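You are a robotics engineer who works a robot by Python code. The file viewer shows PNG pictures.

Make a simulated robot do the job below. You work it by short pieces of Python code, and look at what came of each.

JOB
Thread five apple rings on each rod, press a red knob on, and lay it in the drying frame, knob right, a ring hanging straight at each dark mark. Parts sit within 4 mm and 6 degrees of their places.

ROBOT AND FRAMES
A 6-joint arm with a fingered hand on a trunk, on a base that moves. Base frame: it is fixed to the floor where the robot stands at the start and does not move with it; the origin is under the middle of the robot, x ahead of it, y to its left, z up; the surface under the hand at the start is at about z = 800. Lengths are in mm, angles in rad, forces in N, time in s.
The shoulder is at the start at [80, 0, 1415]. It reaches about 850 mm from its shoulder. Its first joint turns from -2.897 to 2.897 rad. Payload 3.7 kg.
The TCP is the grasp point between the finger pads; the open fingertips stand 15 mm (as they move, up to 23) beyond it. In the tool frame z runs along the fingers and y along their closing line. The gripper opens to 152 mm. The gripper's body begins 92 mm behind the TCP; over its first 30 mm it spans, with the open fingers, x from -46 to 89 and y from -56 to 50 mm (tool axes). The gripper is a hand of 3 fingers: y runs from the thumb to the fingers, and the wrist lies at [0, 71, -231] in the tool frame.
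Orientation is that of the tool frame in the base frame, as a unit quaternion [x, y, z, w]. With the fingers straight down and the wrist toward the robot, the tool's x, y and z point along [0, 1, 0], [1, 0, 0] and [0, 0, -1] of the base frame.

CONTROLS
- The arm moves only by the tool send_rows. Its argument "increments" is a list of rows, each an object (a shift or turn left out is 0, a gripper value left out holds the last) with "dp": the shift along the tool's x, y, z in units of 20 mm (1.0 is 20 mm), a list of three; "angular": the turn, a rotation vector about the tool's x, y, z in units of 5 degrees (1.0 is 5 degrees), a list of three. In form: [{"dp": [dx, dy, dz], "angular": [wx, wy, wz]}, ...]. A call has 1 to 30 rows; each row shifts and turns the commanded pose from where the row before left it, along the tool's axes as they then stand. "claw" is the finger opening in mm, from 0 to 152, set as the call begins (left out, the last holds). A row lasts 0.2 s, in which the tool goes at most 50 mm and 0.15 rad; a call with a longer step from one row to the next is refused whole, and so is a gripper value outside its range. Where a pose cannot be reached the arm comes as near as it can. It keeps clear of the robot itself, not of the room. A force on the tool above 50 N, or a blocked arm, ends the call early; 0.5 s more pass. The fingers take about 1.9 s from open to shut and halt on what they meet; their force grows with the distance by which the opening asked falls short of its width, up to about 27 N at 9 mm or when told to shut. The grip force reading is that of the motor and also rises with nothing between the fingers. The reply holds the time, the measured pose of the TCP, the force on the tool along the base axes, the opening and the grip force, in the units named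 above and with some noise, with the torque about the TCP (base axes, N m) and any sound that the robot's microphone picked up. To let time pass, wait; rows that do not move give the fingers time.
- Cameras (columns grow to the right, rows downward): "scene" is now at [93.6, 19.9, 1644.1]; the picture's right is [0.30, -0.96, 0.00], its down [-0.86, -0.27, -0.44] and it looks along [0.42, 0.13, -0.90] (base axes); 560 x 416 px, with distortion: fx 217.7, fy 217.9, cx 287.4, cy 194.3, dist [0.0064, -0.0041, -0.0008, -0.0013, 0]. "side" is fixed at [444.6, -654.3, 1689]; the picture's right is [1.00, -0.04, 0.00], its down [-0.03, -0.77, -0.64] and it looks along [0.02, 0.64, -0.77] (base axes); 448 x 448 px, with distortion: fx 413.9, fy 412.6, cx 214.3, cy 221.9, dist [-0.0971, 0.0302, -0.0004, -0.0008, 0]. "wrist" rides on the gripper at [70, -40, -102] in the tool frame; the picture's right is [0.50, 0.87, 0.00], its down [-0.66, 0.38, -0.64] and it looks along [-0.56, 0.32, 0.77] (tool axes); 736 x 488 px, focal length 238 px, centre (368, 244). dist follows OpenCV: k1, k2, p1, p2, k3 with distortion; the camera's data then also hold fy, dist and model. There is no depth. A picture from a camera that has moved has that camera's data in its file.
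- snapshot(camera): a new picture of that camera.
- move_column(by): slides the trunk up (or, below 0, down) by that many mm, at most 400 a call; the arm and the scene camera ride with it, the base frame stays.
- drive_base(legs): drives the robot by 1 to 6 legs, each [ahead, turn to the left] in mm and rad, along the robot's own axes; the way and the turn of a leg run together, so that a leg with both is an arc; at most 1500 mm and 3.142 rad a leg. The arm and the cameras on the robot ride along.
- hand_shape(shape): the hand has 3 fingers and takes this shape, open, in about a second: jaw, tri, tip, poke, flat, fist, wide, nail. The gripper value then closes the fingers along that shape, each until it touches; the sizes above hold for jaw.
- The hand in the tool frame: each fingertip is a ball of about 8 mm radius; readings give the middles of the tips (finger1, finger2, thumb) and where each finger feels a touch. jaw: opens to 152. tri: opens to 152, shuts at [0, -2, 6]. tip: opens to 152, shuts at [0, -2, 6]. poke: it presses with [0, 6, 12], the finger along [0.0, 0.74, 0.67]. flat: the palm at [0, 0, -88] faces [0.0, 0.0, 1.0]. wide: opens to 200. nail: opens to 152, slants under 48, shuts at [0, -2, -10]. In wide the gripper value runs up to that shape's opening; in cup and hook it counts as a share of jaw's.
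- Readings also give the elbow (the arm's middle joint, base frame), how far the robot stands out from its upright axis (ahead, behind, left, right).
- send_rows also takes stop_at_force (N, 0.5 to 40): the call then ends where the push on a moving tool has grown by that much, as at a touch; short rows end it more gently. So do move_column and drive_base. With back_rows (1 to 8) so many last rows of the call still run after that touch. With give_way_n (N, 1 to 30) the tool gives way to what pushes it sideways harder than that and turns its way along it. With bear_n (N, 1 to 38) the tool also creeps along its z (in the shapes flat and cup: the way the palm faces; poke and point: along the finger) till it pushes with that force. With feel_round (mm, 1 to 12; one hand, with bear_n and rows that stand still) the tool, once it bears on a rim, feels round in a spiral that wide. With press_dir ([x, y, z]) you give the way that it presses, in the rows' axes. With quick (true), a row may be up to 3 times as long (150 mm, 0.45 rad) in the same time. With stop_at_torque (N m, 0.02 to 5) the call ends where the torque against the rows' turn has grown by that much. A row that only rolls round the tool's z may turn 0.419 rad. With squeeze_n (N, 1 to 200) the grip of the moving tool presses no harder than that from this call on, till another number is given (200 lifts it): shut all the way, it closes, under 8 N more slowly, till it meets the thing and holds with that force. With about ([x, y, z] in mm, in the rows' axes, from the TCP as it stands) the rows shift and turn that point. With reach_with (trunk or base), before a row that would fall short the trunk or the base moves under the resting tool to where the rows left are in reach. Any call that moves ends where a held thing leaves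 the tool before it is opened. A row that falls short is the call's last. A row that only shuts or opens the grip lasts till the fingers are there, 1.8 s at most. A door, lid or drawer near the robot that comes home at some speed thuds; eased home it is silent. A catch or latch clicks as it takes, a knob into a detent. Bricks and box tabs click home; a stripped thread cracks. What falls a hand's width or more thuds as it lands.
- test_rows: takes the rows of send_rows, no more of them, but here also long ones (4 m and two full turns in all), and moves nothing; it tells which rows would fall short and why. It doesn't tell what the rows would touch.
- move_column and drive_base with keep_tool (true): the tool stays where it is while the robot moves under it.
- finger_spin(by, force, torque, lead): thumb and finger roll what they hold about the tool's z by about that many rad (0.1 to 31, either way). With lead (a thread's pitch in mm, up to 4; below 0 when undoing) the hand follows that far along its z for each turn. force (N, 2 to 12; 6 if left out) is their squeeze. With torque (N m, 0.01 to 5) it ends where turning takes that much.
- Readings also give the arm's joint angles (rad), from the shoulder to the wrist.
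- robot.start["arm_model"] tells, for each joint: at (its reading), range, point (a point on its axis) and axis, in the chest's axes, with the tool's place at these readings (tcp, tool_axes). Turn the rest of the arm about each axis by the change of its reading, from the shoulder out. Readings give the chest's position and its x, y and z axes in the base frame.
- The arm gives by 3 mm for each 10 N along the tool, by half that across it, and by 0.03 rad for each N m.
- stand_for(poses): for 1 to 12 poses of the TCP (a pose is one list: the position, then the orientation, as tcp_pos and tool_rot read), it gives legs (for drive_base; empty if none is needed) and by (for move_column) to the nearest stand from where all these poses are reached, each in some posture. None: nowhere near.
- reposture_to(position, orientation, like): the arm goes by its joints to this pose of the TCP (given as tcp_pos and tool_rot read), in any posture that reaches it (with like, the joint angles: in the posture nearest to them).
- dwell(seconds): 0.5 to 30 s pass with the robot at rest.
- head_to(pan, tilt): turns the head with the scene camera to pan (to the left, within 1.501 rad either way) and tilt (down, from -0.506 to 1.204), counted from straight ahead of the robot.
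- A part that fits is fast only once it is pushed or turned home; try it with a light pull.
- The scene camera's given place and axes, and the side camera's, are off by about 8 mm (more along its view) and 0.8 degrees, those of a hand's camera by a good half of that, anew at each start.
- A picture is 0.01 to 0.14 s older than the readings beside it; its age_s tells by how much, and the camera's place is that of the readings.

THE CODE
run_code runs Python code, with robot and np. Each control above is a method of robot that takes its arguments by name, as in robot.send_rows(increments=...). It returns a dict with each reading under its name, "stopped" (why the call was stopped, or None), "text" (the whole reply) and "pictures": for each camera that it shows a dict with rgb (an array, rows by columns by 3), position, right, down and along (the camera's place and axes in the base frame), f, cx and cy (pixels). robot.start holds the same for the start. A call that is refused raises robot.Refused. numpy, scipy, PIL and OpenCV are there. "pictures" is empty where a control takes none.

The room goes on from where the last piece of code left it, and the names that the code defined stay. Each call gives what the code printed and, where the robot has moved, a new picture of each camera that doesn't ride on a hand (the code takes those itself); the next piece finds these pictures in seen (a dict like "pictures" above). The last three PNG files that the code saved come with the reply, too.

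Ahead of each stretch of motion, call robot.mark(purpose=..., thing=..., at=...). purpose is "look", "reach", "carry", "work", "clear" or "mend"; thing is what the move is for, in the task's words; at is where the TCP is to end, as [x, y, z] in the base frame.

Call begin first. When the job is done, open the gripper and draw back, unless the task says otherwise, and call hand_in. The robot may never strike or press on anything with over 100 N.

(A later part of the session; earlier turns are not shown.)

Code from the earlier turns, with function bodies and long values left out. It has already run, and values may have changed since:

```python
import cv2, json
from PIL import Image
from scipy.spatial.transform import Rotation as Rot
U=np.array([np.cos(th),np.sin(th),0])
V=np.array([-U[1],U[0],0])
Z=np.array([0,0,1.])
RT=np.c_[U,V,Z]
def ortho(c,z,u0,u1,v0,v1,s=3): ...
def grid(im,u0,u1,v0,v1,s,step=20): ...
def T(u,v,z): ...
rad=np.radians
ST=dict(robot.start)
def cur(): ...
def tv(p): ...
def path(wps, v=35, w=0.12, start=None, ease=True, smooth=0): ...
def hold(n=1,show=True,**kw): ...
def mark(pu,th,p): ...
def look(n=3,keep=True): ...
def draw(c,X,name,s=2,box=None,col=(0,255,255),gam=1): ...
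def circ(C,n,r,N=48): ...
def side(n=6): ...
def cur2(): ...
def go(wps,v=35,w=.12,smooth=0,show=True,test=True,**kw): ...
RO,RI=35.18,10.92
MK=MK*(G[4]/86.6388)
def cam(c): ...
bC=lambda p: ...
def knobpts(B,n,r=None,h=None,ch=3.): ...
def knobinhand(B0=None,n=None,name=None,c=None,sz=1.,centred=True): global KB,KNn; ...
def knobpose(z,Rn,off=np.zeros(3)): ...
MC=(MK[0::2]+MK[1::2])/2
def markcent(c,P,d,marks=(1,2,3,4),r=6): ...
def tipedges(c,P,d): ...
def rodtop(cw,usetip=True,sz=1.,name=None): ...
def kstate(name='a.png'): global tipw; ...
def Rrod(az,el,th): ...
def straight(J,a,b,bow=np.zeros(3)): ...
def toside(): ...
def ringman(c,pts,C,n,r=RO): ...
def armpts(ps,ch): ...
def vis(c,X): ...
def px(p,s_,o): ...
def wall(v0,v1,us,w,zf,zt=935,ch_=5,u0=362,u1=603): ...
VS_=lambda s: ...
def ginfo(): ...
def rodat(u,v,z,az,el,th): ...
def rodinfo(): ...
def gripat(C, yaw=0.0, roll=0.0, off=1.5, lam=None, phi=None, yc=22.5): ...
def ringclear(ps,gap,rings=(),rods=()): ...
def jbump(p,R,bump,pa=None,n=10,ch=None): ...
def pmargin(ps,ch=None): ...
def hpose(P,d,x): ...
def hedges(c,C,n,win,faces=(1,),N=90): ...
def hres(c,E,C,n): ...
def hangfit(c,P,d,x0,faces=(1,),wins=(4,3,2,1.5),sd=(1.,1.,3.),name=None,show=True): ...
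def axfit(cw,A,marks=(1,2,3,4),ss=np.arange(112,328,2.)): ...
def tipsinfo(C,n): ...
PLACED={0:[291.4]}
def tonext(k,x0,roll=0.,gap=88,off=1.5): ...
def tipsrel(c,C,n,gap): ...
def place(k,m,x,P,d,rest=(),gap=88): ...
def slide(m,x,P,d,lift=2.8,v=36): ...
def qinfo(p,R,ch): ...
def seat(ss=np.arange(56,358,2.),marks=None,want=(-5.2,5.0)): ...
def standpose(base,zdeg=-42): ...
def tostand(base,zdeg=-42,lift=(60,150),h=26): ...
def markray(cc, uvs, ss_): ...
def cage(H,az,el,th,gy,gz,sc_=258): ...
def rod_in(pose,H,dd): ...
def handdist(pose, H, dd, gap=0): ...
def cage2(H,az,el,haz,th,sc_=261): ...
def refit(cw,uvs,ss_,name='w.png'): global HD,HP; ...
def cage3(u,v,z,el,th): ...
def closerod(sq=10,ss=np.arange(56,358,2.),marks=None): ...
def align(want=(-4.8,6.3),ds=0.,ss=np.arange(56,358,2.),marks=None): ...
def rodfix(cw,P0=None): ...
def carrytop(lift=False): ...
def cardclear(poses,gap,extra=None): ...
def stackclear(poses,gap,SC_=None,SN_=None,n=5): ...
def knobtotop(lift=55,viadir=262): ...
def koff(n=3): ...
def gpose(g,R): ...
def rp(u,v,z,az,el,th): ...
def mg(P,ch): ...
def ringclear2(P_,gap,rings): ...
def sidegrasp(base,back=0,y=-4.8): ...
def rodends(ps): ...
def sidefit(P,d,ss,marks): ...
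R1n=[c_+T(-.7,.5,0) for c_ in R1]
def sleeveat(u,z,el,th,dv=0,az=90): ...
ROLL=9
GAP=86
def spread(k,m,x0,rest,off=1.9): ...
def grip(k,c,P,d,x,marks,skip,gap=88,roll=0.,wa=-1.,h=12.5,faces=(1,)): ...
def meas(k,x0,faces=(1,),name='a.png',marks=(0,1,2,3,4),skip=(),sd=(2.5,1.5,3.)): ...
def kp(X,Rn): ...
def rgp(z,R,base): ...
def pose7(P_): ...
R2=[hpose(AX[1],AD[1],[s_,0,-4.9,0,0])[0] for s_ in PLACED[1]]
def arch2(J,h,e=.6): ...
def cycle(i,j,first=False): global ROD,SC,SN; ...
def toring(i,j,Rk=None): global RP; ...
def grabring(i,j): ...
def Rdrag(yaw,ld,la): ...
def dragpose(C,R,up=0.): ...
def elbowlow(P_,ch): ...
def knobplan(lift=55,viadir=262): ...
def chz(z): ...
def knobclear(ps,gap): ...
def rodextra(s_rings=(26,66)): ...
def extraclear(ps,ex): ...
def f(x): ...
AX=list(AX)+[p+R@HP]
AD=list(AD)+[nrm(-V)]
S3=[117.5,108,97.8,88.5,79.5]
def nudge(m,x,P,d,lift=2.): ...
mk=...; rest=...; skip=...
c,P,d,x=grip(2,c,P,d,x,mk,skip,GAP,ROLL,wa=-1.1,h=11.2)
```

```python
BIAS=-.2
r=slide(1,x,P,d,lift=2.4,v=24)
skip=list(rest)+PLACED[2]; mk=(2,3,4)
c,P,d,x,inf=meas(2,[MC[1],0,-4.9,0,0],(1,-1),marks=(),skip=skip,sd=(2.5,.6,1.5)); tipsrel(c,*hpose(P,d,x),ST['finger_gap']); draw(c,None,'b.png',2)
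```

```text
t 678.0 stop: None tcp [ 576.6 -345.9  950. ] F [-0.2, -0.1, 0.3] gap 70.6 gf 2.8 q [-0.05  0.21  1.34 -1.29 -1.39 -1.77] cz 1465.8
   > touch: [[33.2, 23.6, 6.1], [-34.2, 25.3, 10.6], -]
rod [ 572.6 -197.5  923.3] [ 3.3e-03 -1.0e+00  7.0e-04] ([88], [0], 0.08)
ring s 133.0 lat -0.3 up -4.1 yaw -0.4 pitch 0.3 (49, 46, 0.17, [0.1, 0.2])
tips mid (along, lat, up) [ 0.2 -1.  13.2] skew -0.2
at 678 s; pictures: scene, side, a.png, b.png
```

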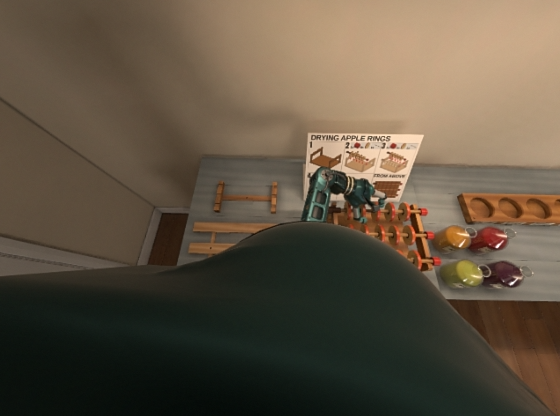

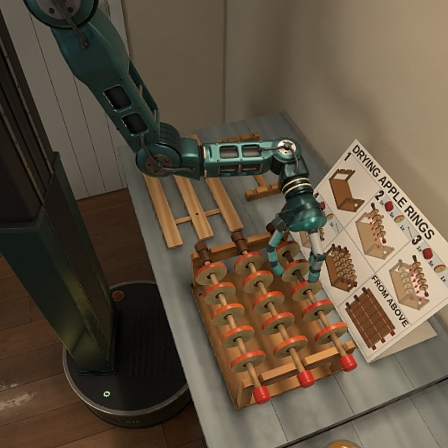

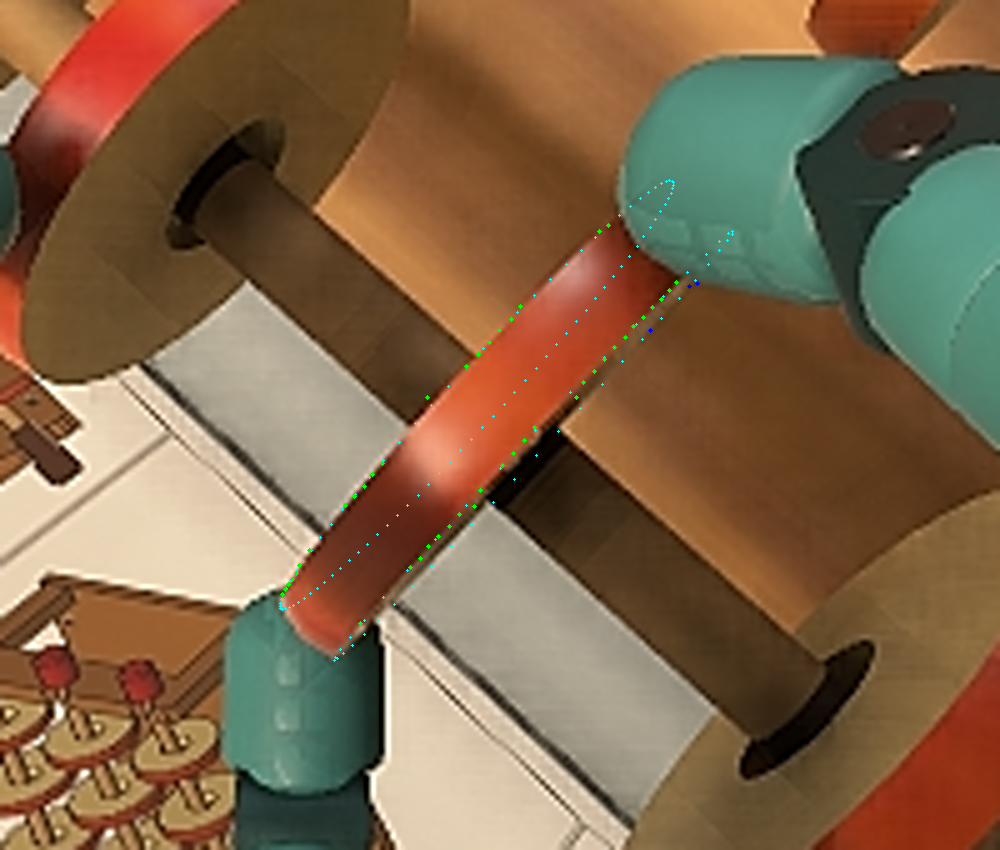

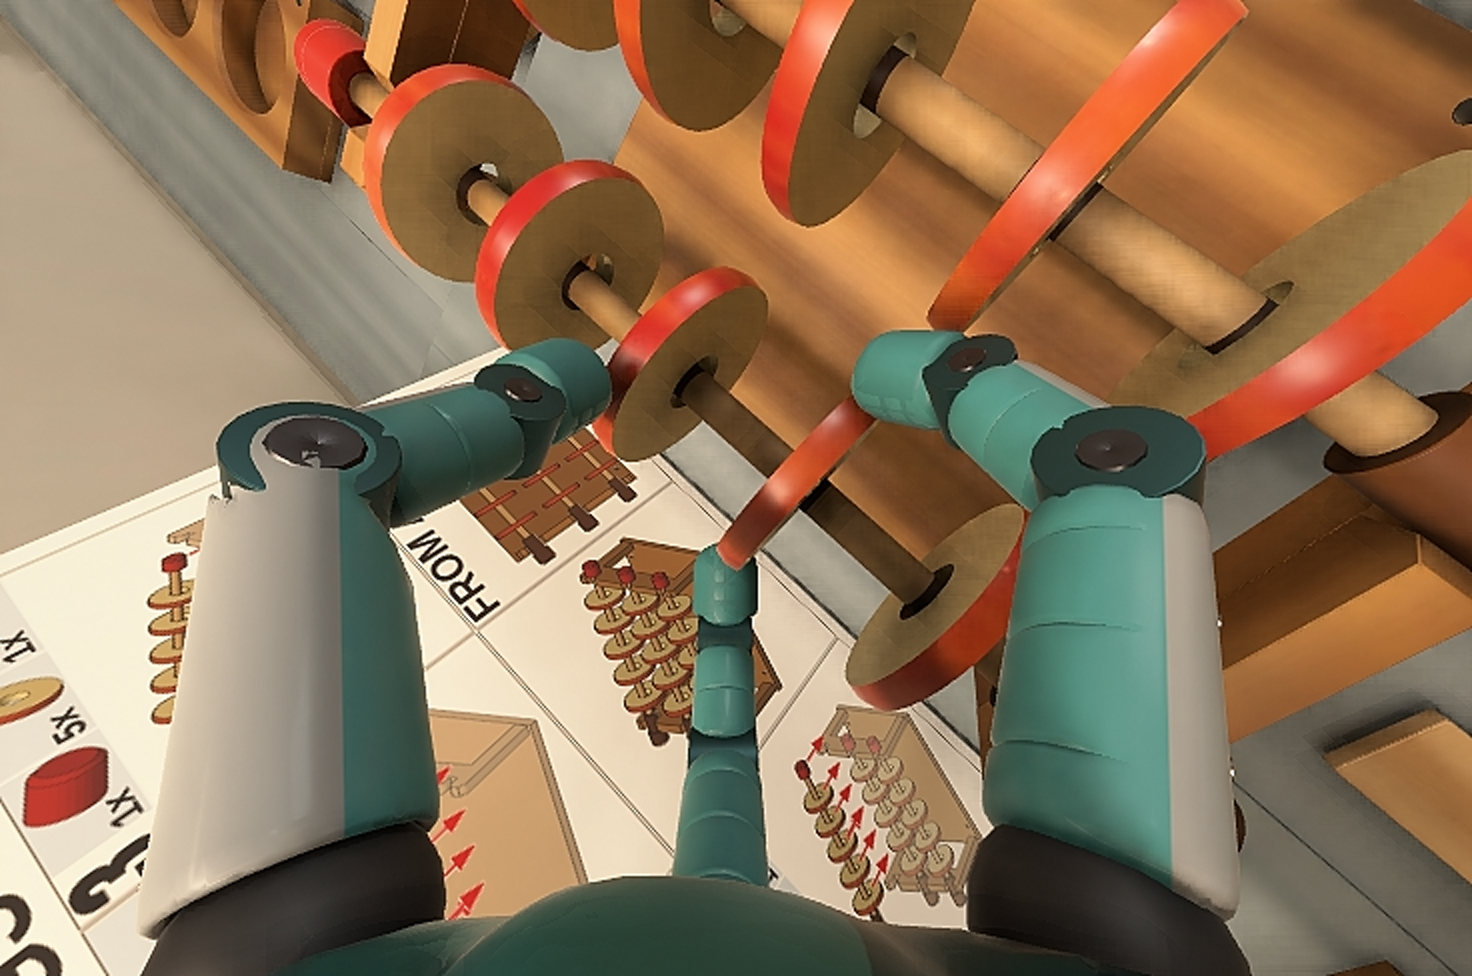

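```python
mark('clear','apple ring',cur()[0]); hold(1,claw=GAP)
c,P,d,x,inf=meas(2,x,(1,-1),marks=(),skip=skip,sd=(2.5,.6,1.5),name=None)
cw=cam(c); XS={1:x}
for m,s0 in ((0,80),(2,185.8),(3,238.3),(4,293)):
    XS[m],inf=hangfit(cw,P,d,[s0,0,-4.9,0,0],faces=(1,-1),sd=(.8,.6,1.5),name='a.png' if m==0 else None)
X=np.concatenate([circ(P+s*d,d,6,40) for s in MK[:6]]+[circ(P+52*d,d,10,60)])
draw(cw,X,'b.png',7,(320,165,520,355),gam=.55)
```

```text
t 678.9 stop: None tcp [ 576.9 -346.1  949.9] F [0.1, -0.3, 0.5] gap 84.6 gf 0.0 q [-0.05  0.21  1.34 -1.29 -1.39 -1.77] cz 1465.8
   > mean force: [-0.17, 0.29, 0.2]
rod [ 572.4 -197.5  923.3] [ 2.3e-03 -1.0e+00  2.0e-04] ([89], [0], 0.07)
ring s 133.0 lat -1.2 up -4.2 yaw -0.4 pitch 0.0 (72, 64, 0.12, [0.1, 0.1])
ring s 79.1 lat 0.5 up -4.7 yaw 0.6 pitch 0.1 (84, 64, 0.11, [0.2, 0.2])
ring s 182.7 lat -0.5 up -1.5 yaw 1.2 pitch -2.0 (90, 85, 0.25, [0.6, 0.2])
ring s 241.6 lat -0.3 up -6.1 yaw -1.6 pitch 2.0 (90, 90, 0.14, [1.1, 0.4])
ring s 300.3 lat 0.2 up -5.0 yaw -5.7 pitch 6.3 (57, 56, 0.23, [0.9, 0.6])
at 679 s; pictures: scene, side, a.png, b.png
```

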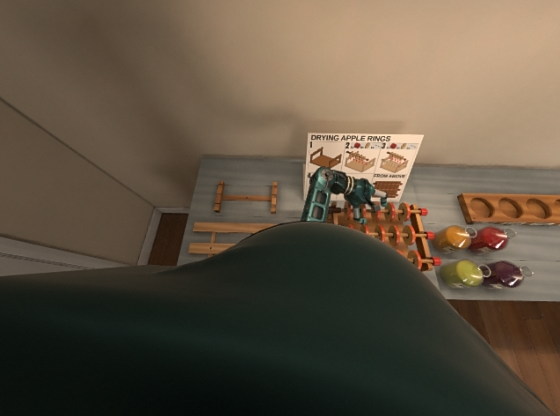

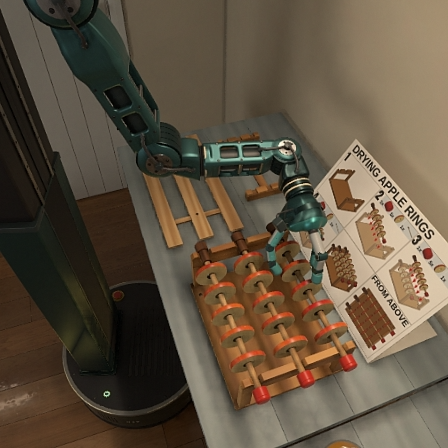

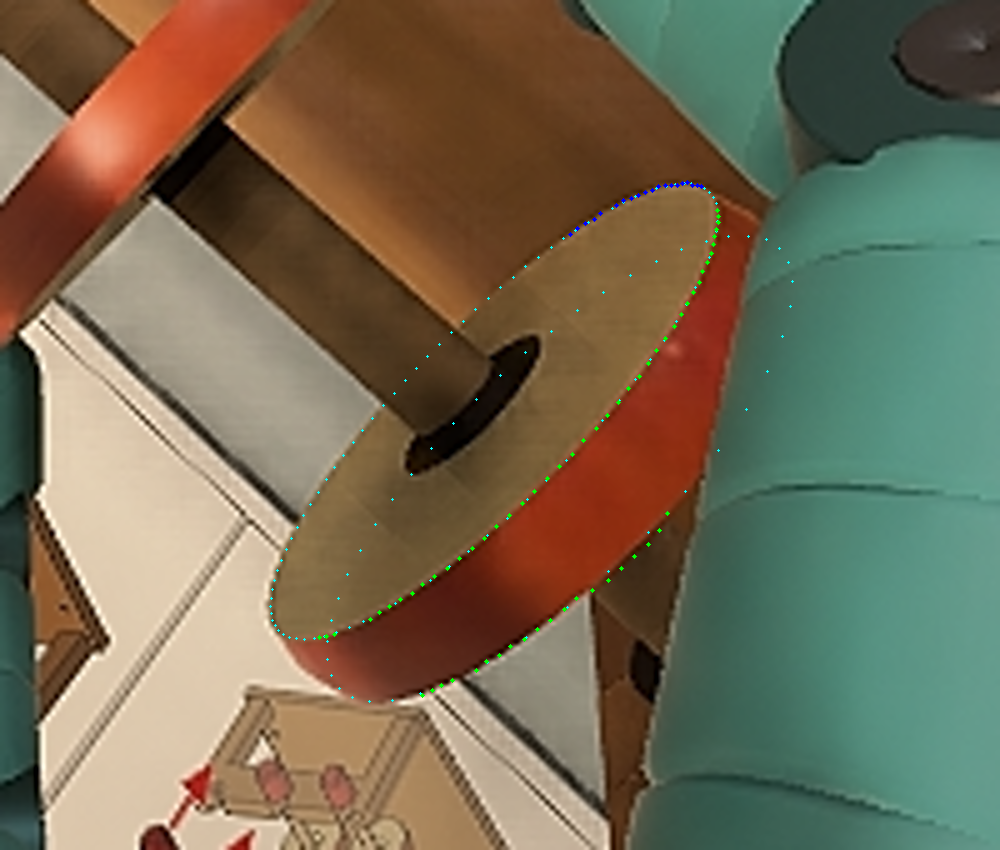

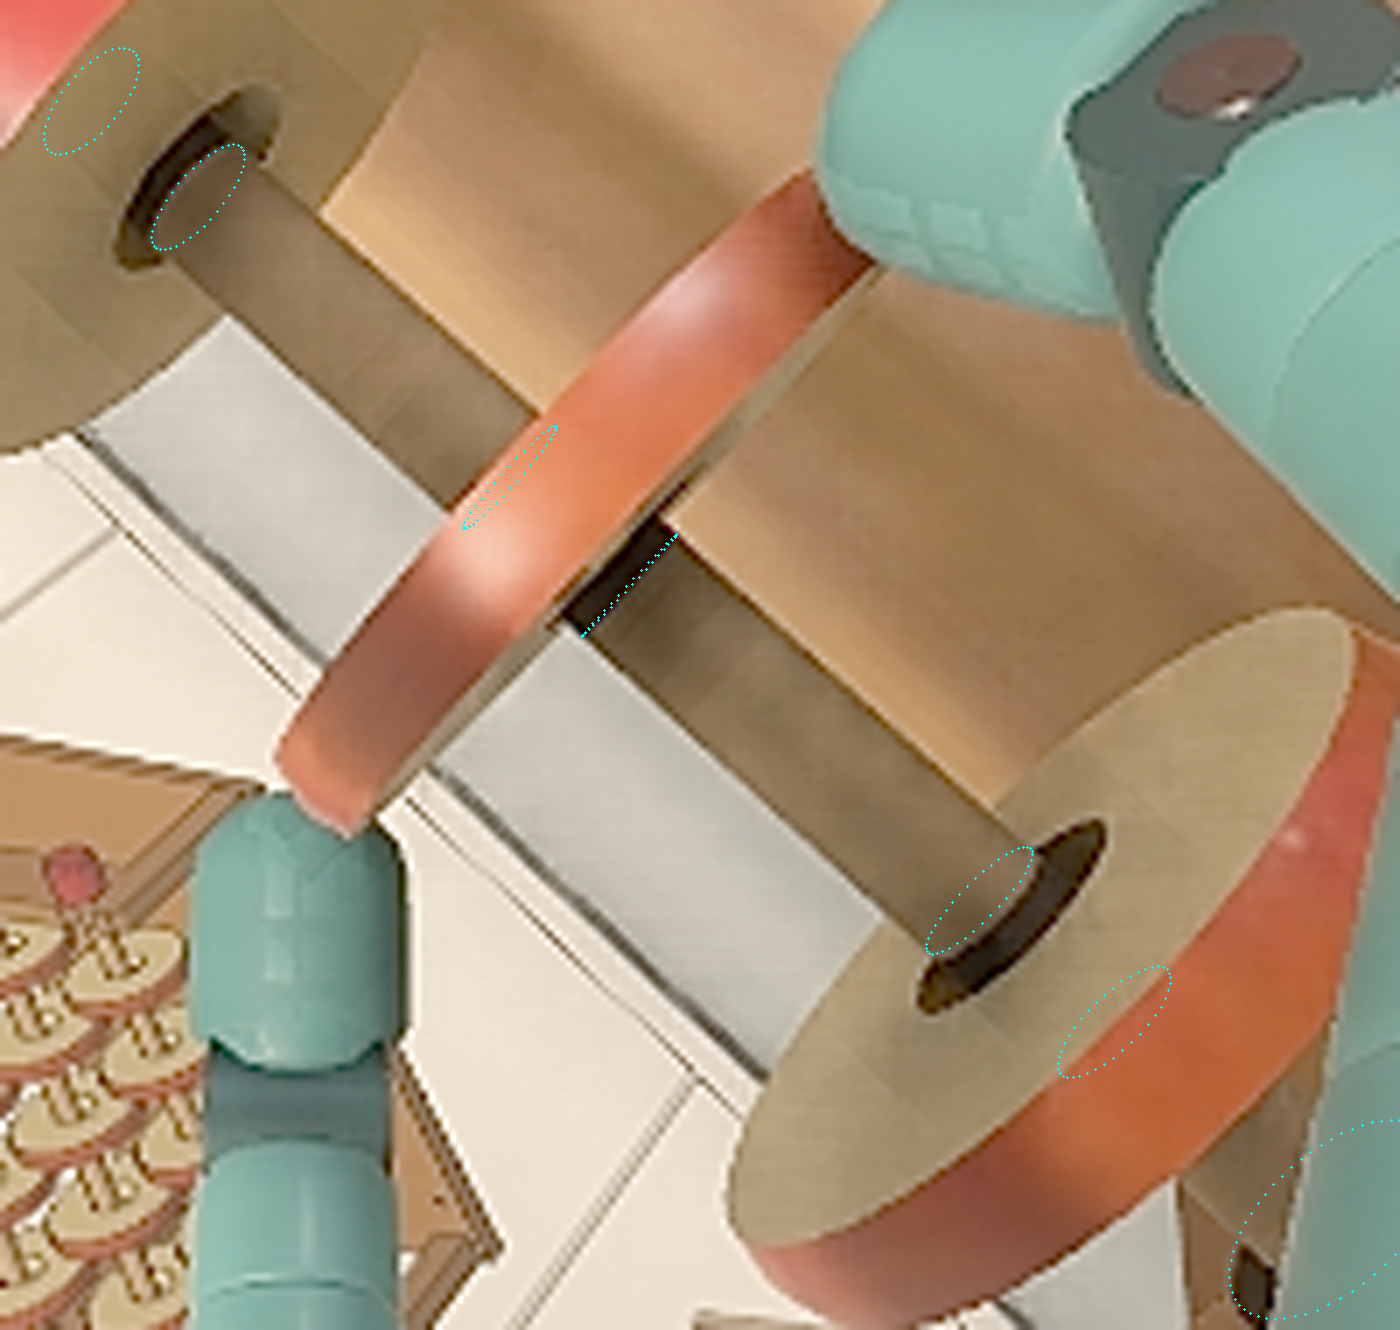

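```python
PLACED[2]+= [133.0,79.1]
R3=[hpose(AX[2],AD[2],[s,0,-4.9,0,0])[0] for s in PLACED[2]]
p,R=cur2()
for tgt,rl in (((470,-350,1110),0),((450,-350,1110),0),((450,-350,1110),-8),((480,-350,1100),-9)):
    Rf=Rot.from_rotvec(V*rad(rl)).as_matrix()@R
    W=[(p+28*Z+1*U,R),(p+70*Z-8*U,R),(T(*tgt),Rf)]; pp=path(W,v=28,smooth=.8)
    cpos=W[-1][0]+Rf@np.array([70,-40,-102.])
    print(tgt,rl,pmargin(pp),ringclear(pp,GAP,R3),ringclear(pp,GAP,list(R2)+list(R1n)),tv(cpos),(Rf@np.array([-.56,.32,.77]))@RT,sep='\n ')
```

```text
(470, -350, 1110)
 0
 (0.34, 0.12)
 [3, 14, 30, 44, 58, 77, 97, 119, 130]
 [10, 26, 43, 58, 72, 90, 104, 115, 121]
 [ 417.6 -325.7 1226.5]
 [ 0.42510458 -0.16867348 -0.89427923]
(450, -350, 1110)
 0
 (0.28, 0.13)
 [3, 16, 32, 45, 61, 80, 102, 126, 138]
 [11, 28, 45, 59, 74, 92, 100, 112, 119]
 [ 397.6 -325.7 1226.5]
 [ 0.42510458 -0.16867348 -0.89427923]
(450, -350, 1110)
 -8
 (0.22, 0.14)
 [3, 16, 32, 46, 63, 83, 106, 130, 142]
 [11, 28, 45, 58, 72, 90, 104, 117, 125]
 [ 381.9 -325.7 1218.1]
 [ 0.54542711 -0.16867348 -0.82641305]
(480, -350, 1100)
 -9
 (0.32, 0.14)
 [3, 16, 32, 48, 66, 87, 110, 123]
 [11, 27, 45, 59, 74, 92, 112, 120]
 [ 410.  -325.7 1206.9]
 [ 0.55976693 -0.16867348 -0.81676817]
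at 679 s; pictures: none, as the robot has not moved
```

```python
W=[(p+28*Z+1*U,R),(p+70*Z-8*U,R),(T(450,-350,1110),R)]
mark('clear','drying frame',W[-1][0])
r=go(W,v=28,smooth=.8)
c=look(); cw=cam(c); draw(cw,None,'a.png',2)
cs=side(); draw(cs,None,'b.png',5,(180,205,380,420))
Image.fromarray(grid(ortho(cw,925,340,630,-590,-170,3.4),340,630,-590,-170,3.4,50)).save('c.png')
```

```text
t 681.4 stop: None tcp [ 447.4 -350.6 1110. ] F [0.5, 0.9, 0.6] gap 84.7 gf 0.0 q [ 0.09 -0.04  2.3  -1.15 -1.5  -2.47] cz 1465.8
at 681 s; pictures: scene, side, a.png, b.png, c.png
```

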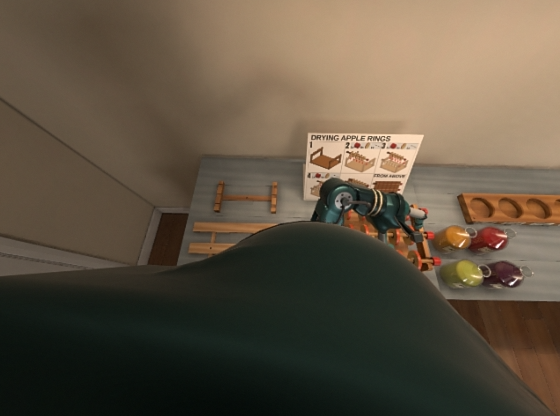

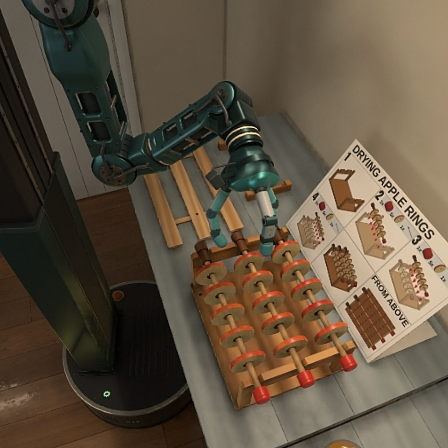

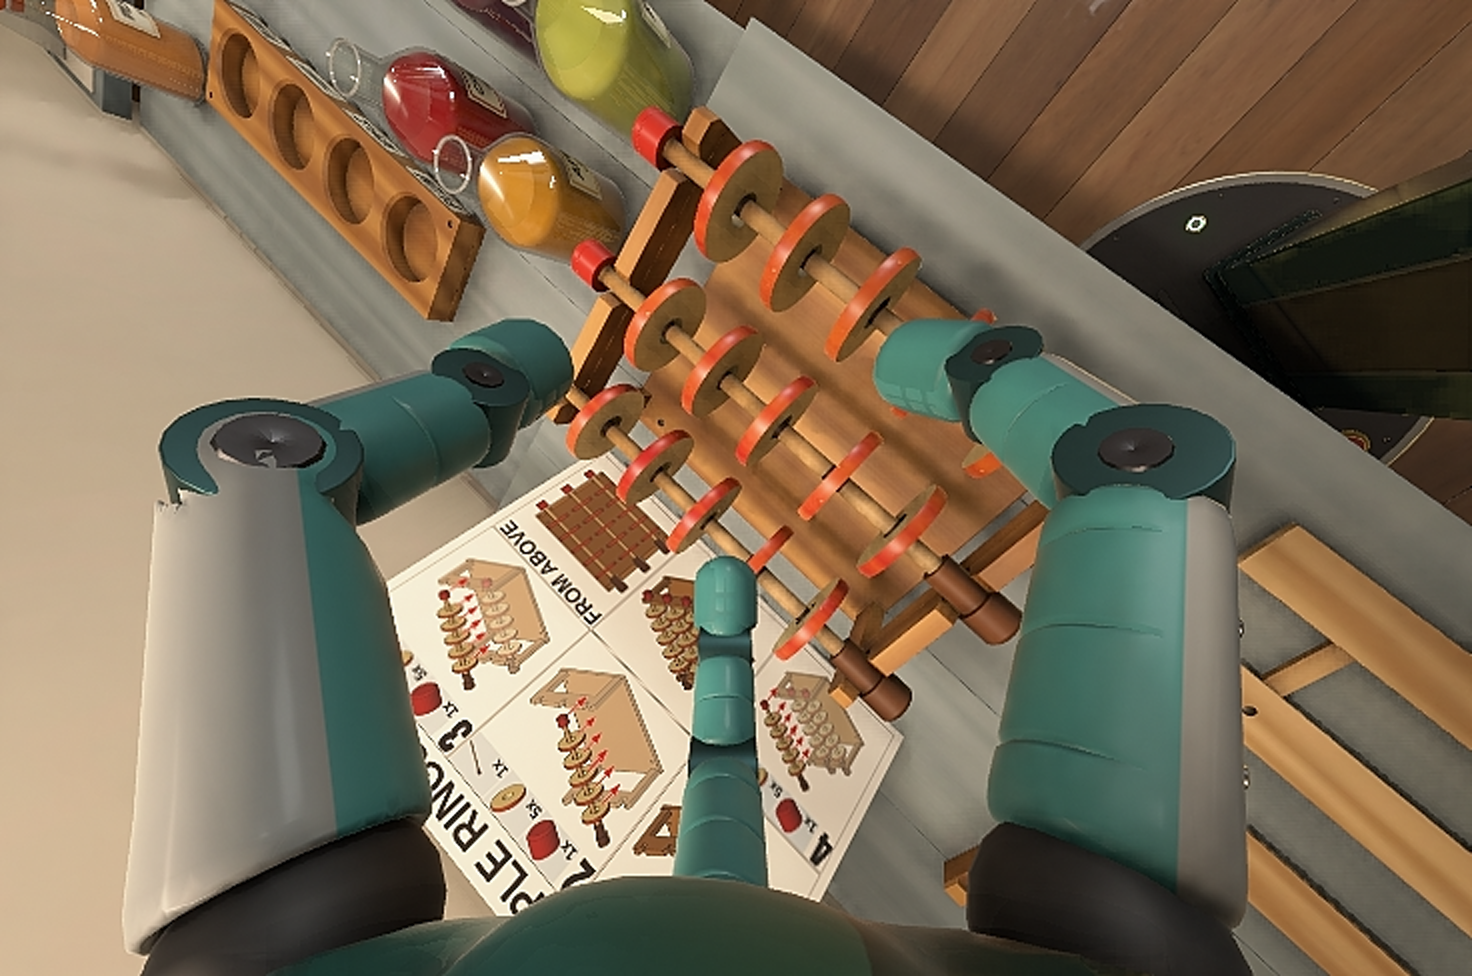

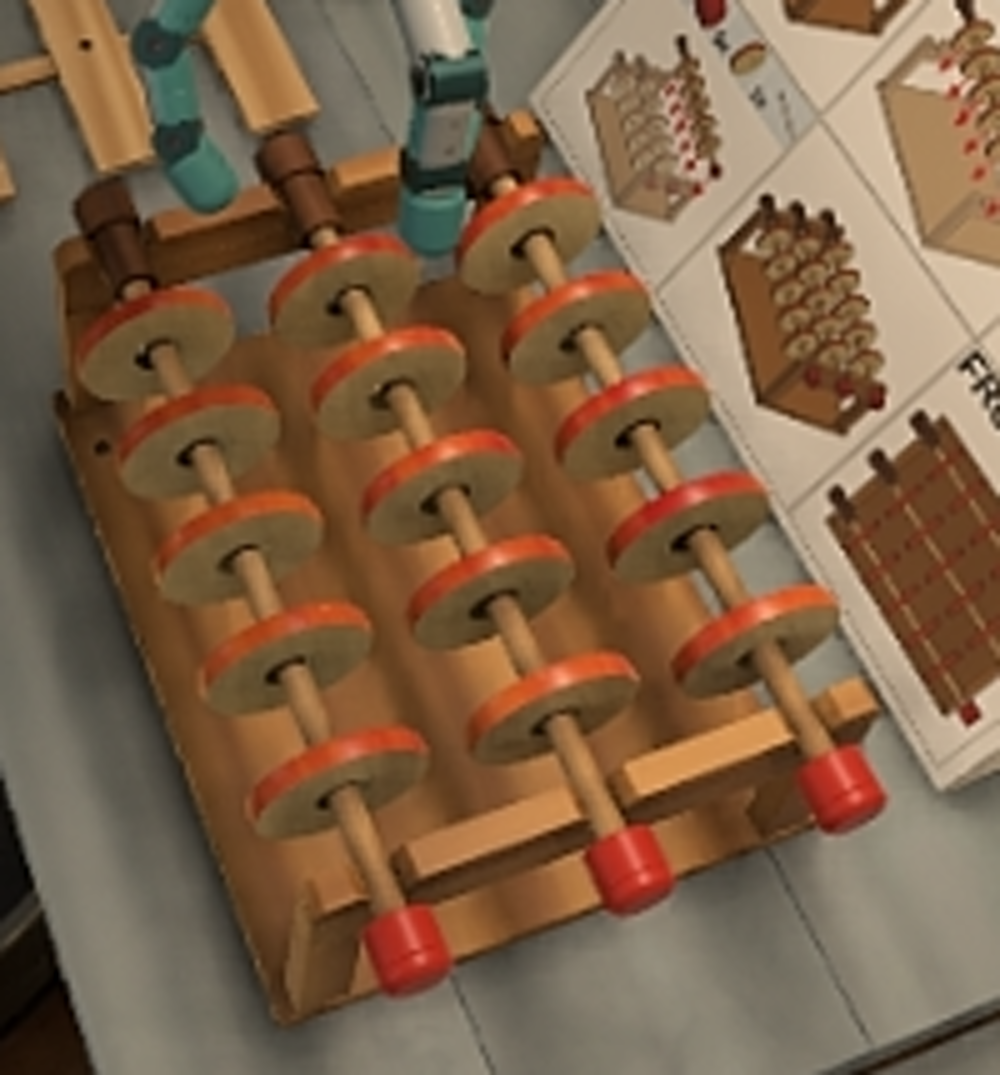

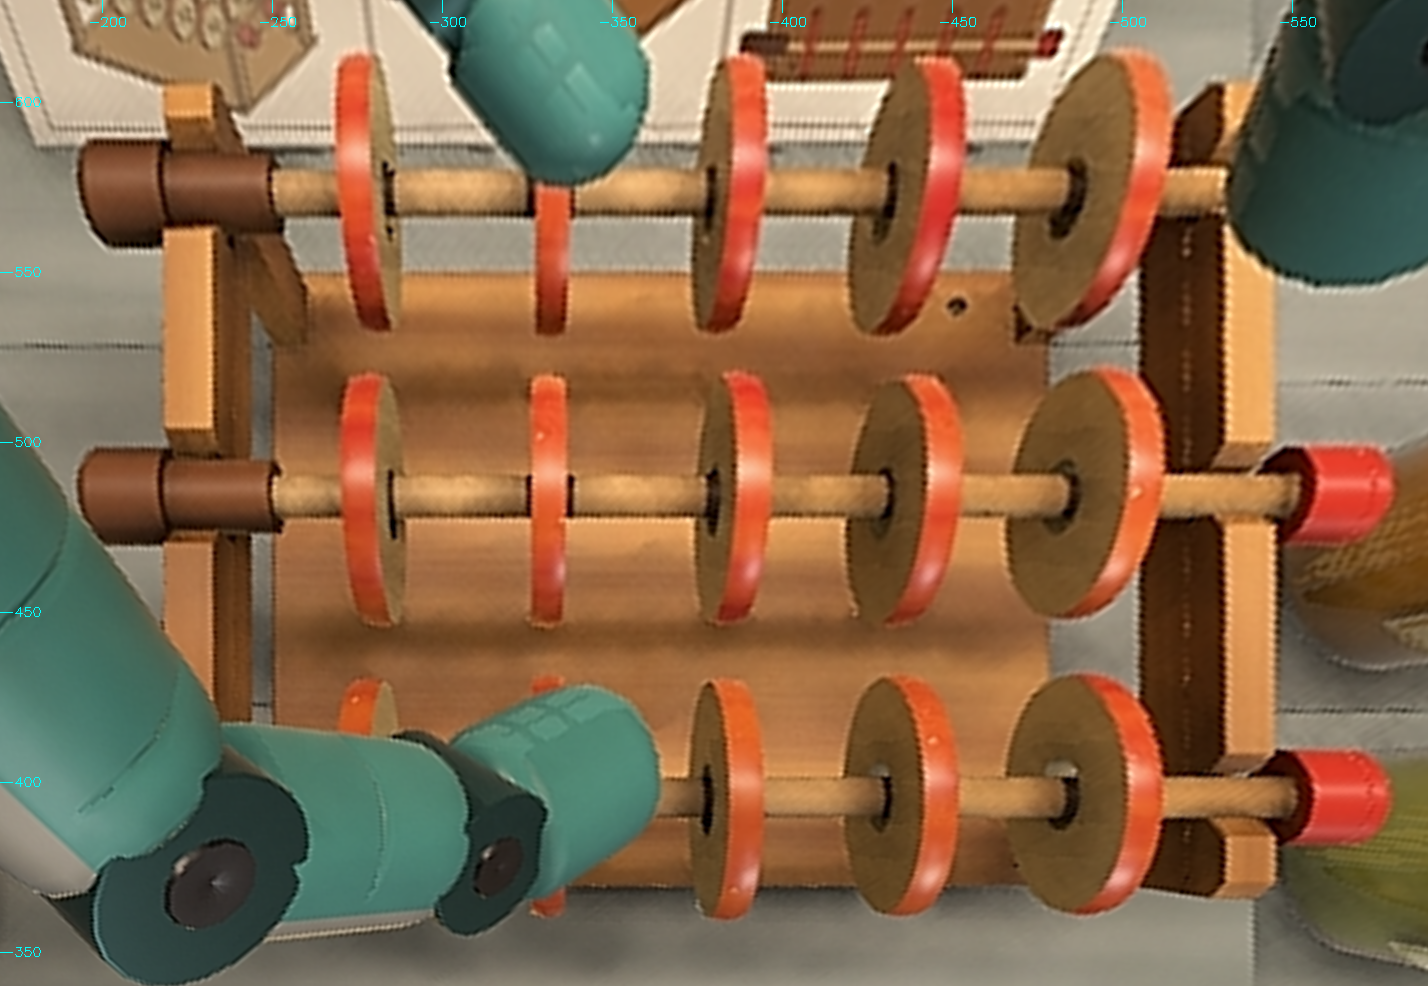

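```python
def avgcam(name,n=6):
    cs_=[robot.snapshot(camera=name)['pictures'][name] for _ in range(n)]; return np.mean([c_['rgb'] for c_ in cs_],0).astype(np.uint8)
cs2=dict(cs); cs2['rgb']=avgcam('side')
for k in range(3):
    xs=[]
    for m in range(5):
        x,inf=hangfit(cs2,AX[k]-3.2*U,AD[k],[MC[m],0,-4.9,0,0],faces=(1,-1),wins=(2.5,2,1.5),sd=(1.5,.3,.8),show=False); xs.append((round(x[0]-MC[m],1),round(x[3],1)))
    print('side rod',k,[(float(a),float(b)) for a,b in xs])
cw2=dict(cw); cw2['rgb']=avgcam('wrist')
for k in range(3):
    xs=[]
    for m in range(5):
        x,inf=hangfit(cw2,AX[k]+1*U-1.5*V,AD[k],[MC[m],0,-4.9,0,0],faces=(1,-1),wins=(2.5,2,1.5),sd=(1.5,.3,.8),show=False); xs.append((round(x[0]-MC[m],1),round(x[3],1),inf and inf[0]))
    print('wrist rod',k,[(float(a),float(b),n_) for a,b,n_ in xs])
print(PLACED)
s0=robot.start['pictures']['side']['rgb']
Image.fromarray(cv2.resize(np.concatenate([s0,cs2['rgb']],1),None,fx=1.8,fy=1.8,interpolation=cv2.INTER_CUBIC)).save('a.png')
Image.fromarray(cv2.resize((s0*.5+cs2['rgb']*.5).astype(np.uint8),None,fx=2.5,fy=2.5,interpolation=cv2.INTER_CUBIC)).save('b.png')
```

```text
few edges 3
few edges 0
few edges 0
side rod 0 [(0.9, 4.0), (2.2, -1.1), (1.5, -3.4), (0.0, 0.0), (0.0, 0.0)]
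few edges 0
side rod 1 [(1.1, 0.8), (-0.1, 1.0), (1.5, 0.7), (1.5, -1.4), (0.0, 0.0)]
few edges 0
few edges 5
few edges 0
few edges 0
side rod 2 [(1.3, -3.1), (0.0, 0.0), (0.0, 0.0), (0.0, 0.0), (0.0, 0.0)]
wrist rod 0 [(-1.1, -1.0, 21), (-0.5, 0.0, 6), (-0.6, -1.4, 16), (-0.9, -0.0, 24), (-1.4, 1.0, 54)]
wrist rod 1 [(-0.5, -0.2, 82), (-0.2, 1.2, 21), (0.4, -0.1, 47), (-1.0, -0.2, 55), (-0.6, -0.4, 31)]
wrist rod 2 [(-0.9, 0.8, 79), (-0.6, 1.1, 50), (-0.5, 0.6, 56), (-1.0, 0.5, 80), (-2.1, 7.1, 42)]
{0: [291.4, np.float64(237.4), np.float64(185.3), np.float64(132.9), np.float64(79.8)], 1: [np.float64(291.1), np.float64(237.4), np.float64(186.8), np.float64(131.4), np.float64(80.7)], 2: [np.float64(293.0), np.float64(238.3), np.float64(185.8), 133.0, 79.1]}
at 681 s; pictures: a.png, b.png
```

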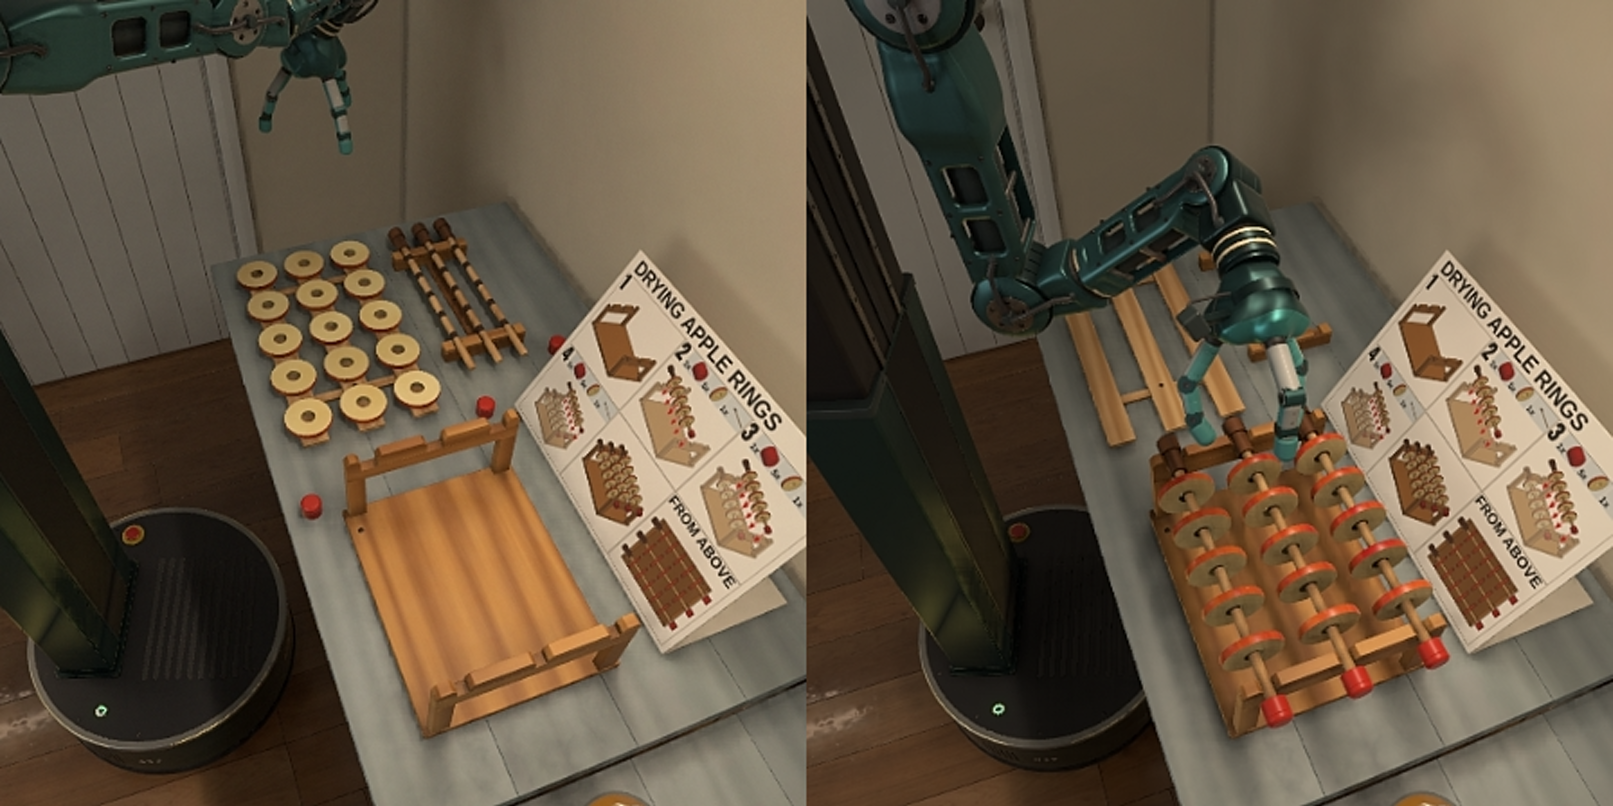

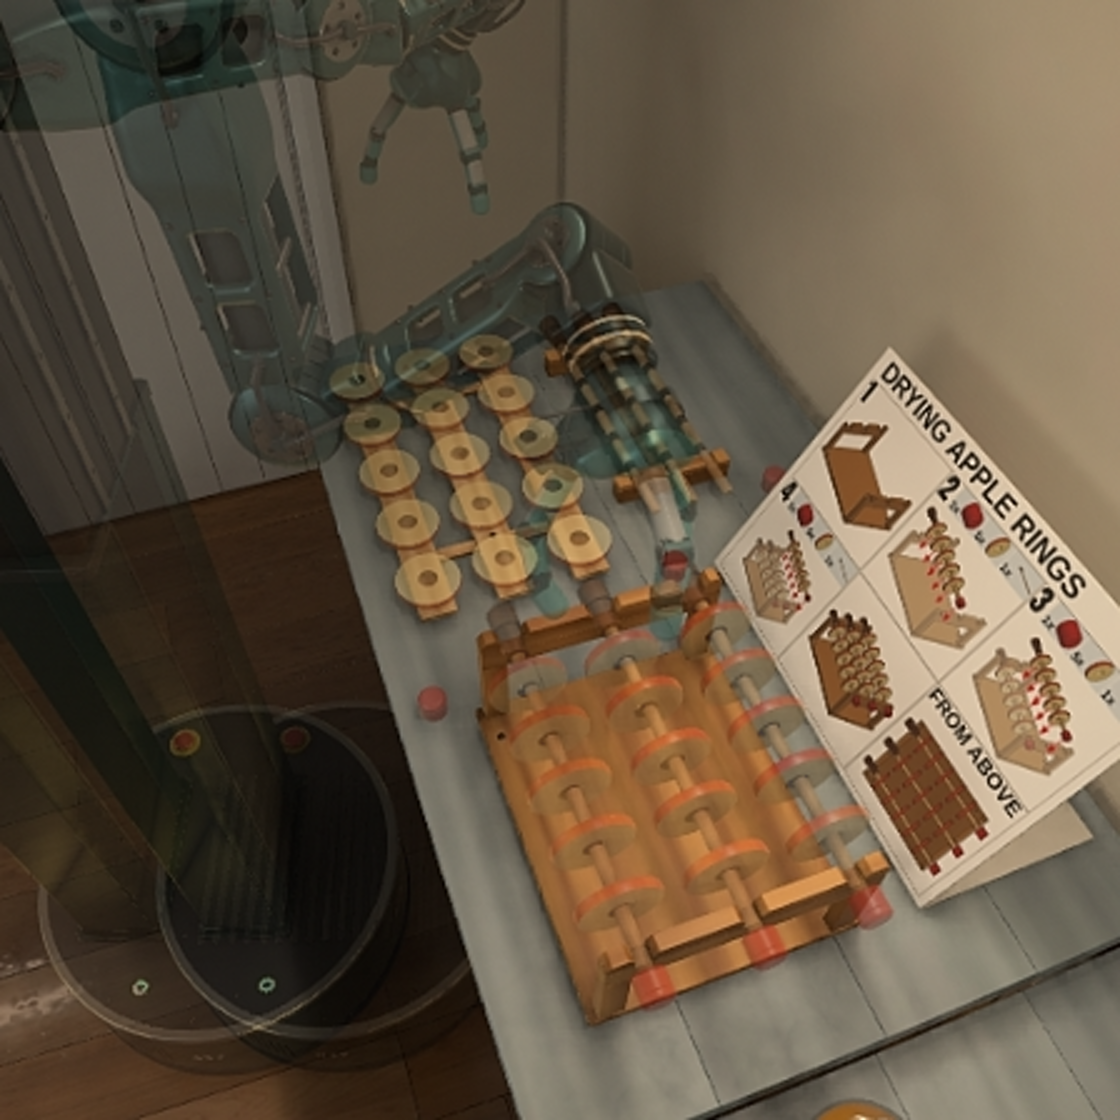

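```python
Pw=AX[2]+1*U-1.5*V
for s0 in (292.,293.,294.):
    x,inf=hangfit(cw2,Pw,AD[2],[s0,0,-4.9,0,0],faces=(1,-1),wins=(2,1.5,1.5),sd=(1.5,.3,.8))
def ringpts(P,d,s,yaw=0):
    C,n=hpose(P,d,[s,0,-4.9,yaw,0]); return np.r_[circ(C+n*4.5,n,RO,70),circ(C-n*4.5,n,RO,70)]
A=draw(cw2,np.r_[ringpts(Pw,AD[2],292.2),ringpts(Pw,AD[2],237.3)],None,10,(272,182,357,262))
B_=draw(cw2,None,None,10,(272,182,357,262))
Image.fromarray(np.concatenate([A,B_],1)).save('a.png')
Ps=AX[2]-2.6*U
A=draw(cs2,np.r_[ringpts(Ps,AD[2],294.5),ringpts(Ps,AD[2],239.8),ringpts(AX[1]-3.2*U,AD[1],292.3)],None,9,(268,292,362,365))
B_=draw(cs2,None,None,9,(268,292,362,365))
Image.fromarray(np.concatenate([A,B_],1)).save('b.png')
```

```text
ring s 289.9 lat 1.5 up -4.9 yaw 4.0 pitch -0.2 (35, 32, 0.1, [0.7, 1.4])
ring s 294.7 lat -0.1 up -4.9 yaw -4.4 pitch 0.0 (34, 29, 0.15, [0.4, 0.8])
ring s 294.7 lat -0.4 up -4.9 yaw -3.0 pitch -0.1 (20, 17, 0.15, [0.4, 1.1])
at 681 s; pictures: a.png, b.png
```

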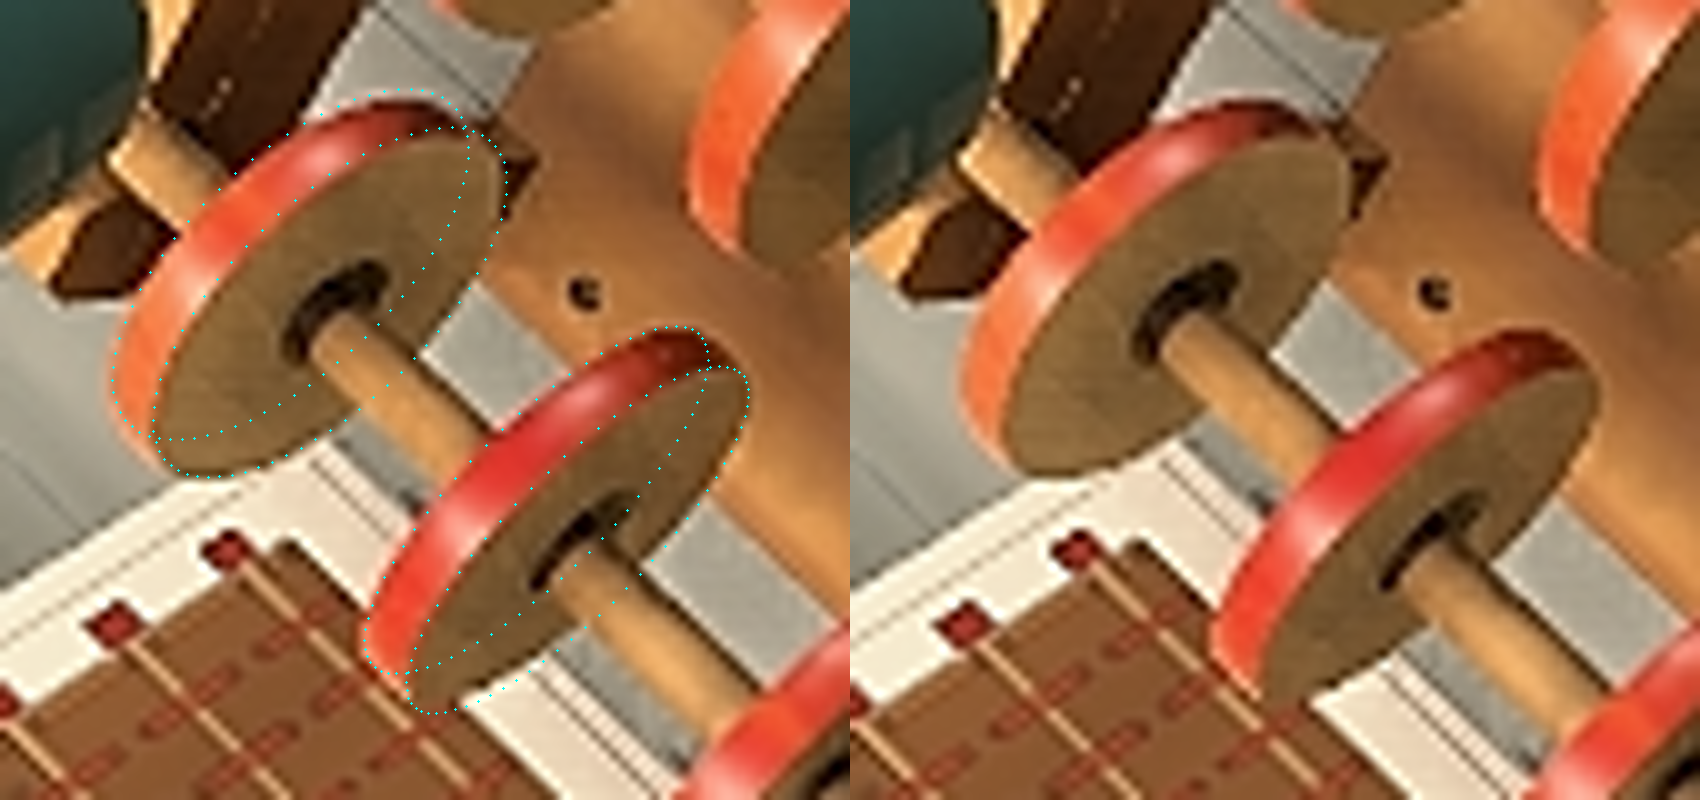

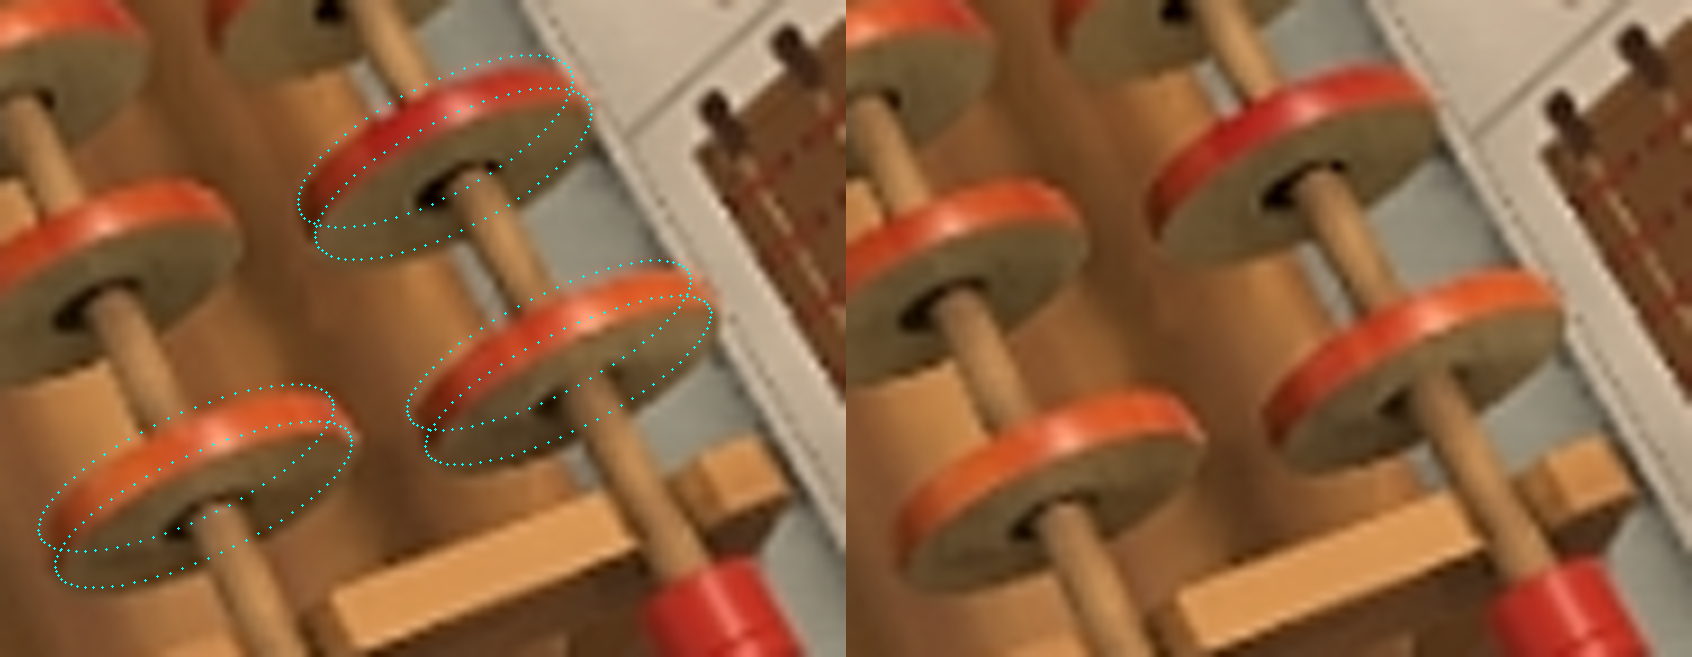

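Request:
hand_in()

```text
Handed in.
```

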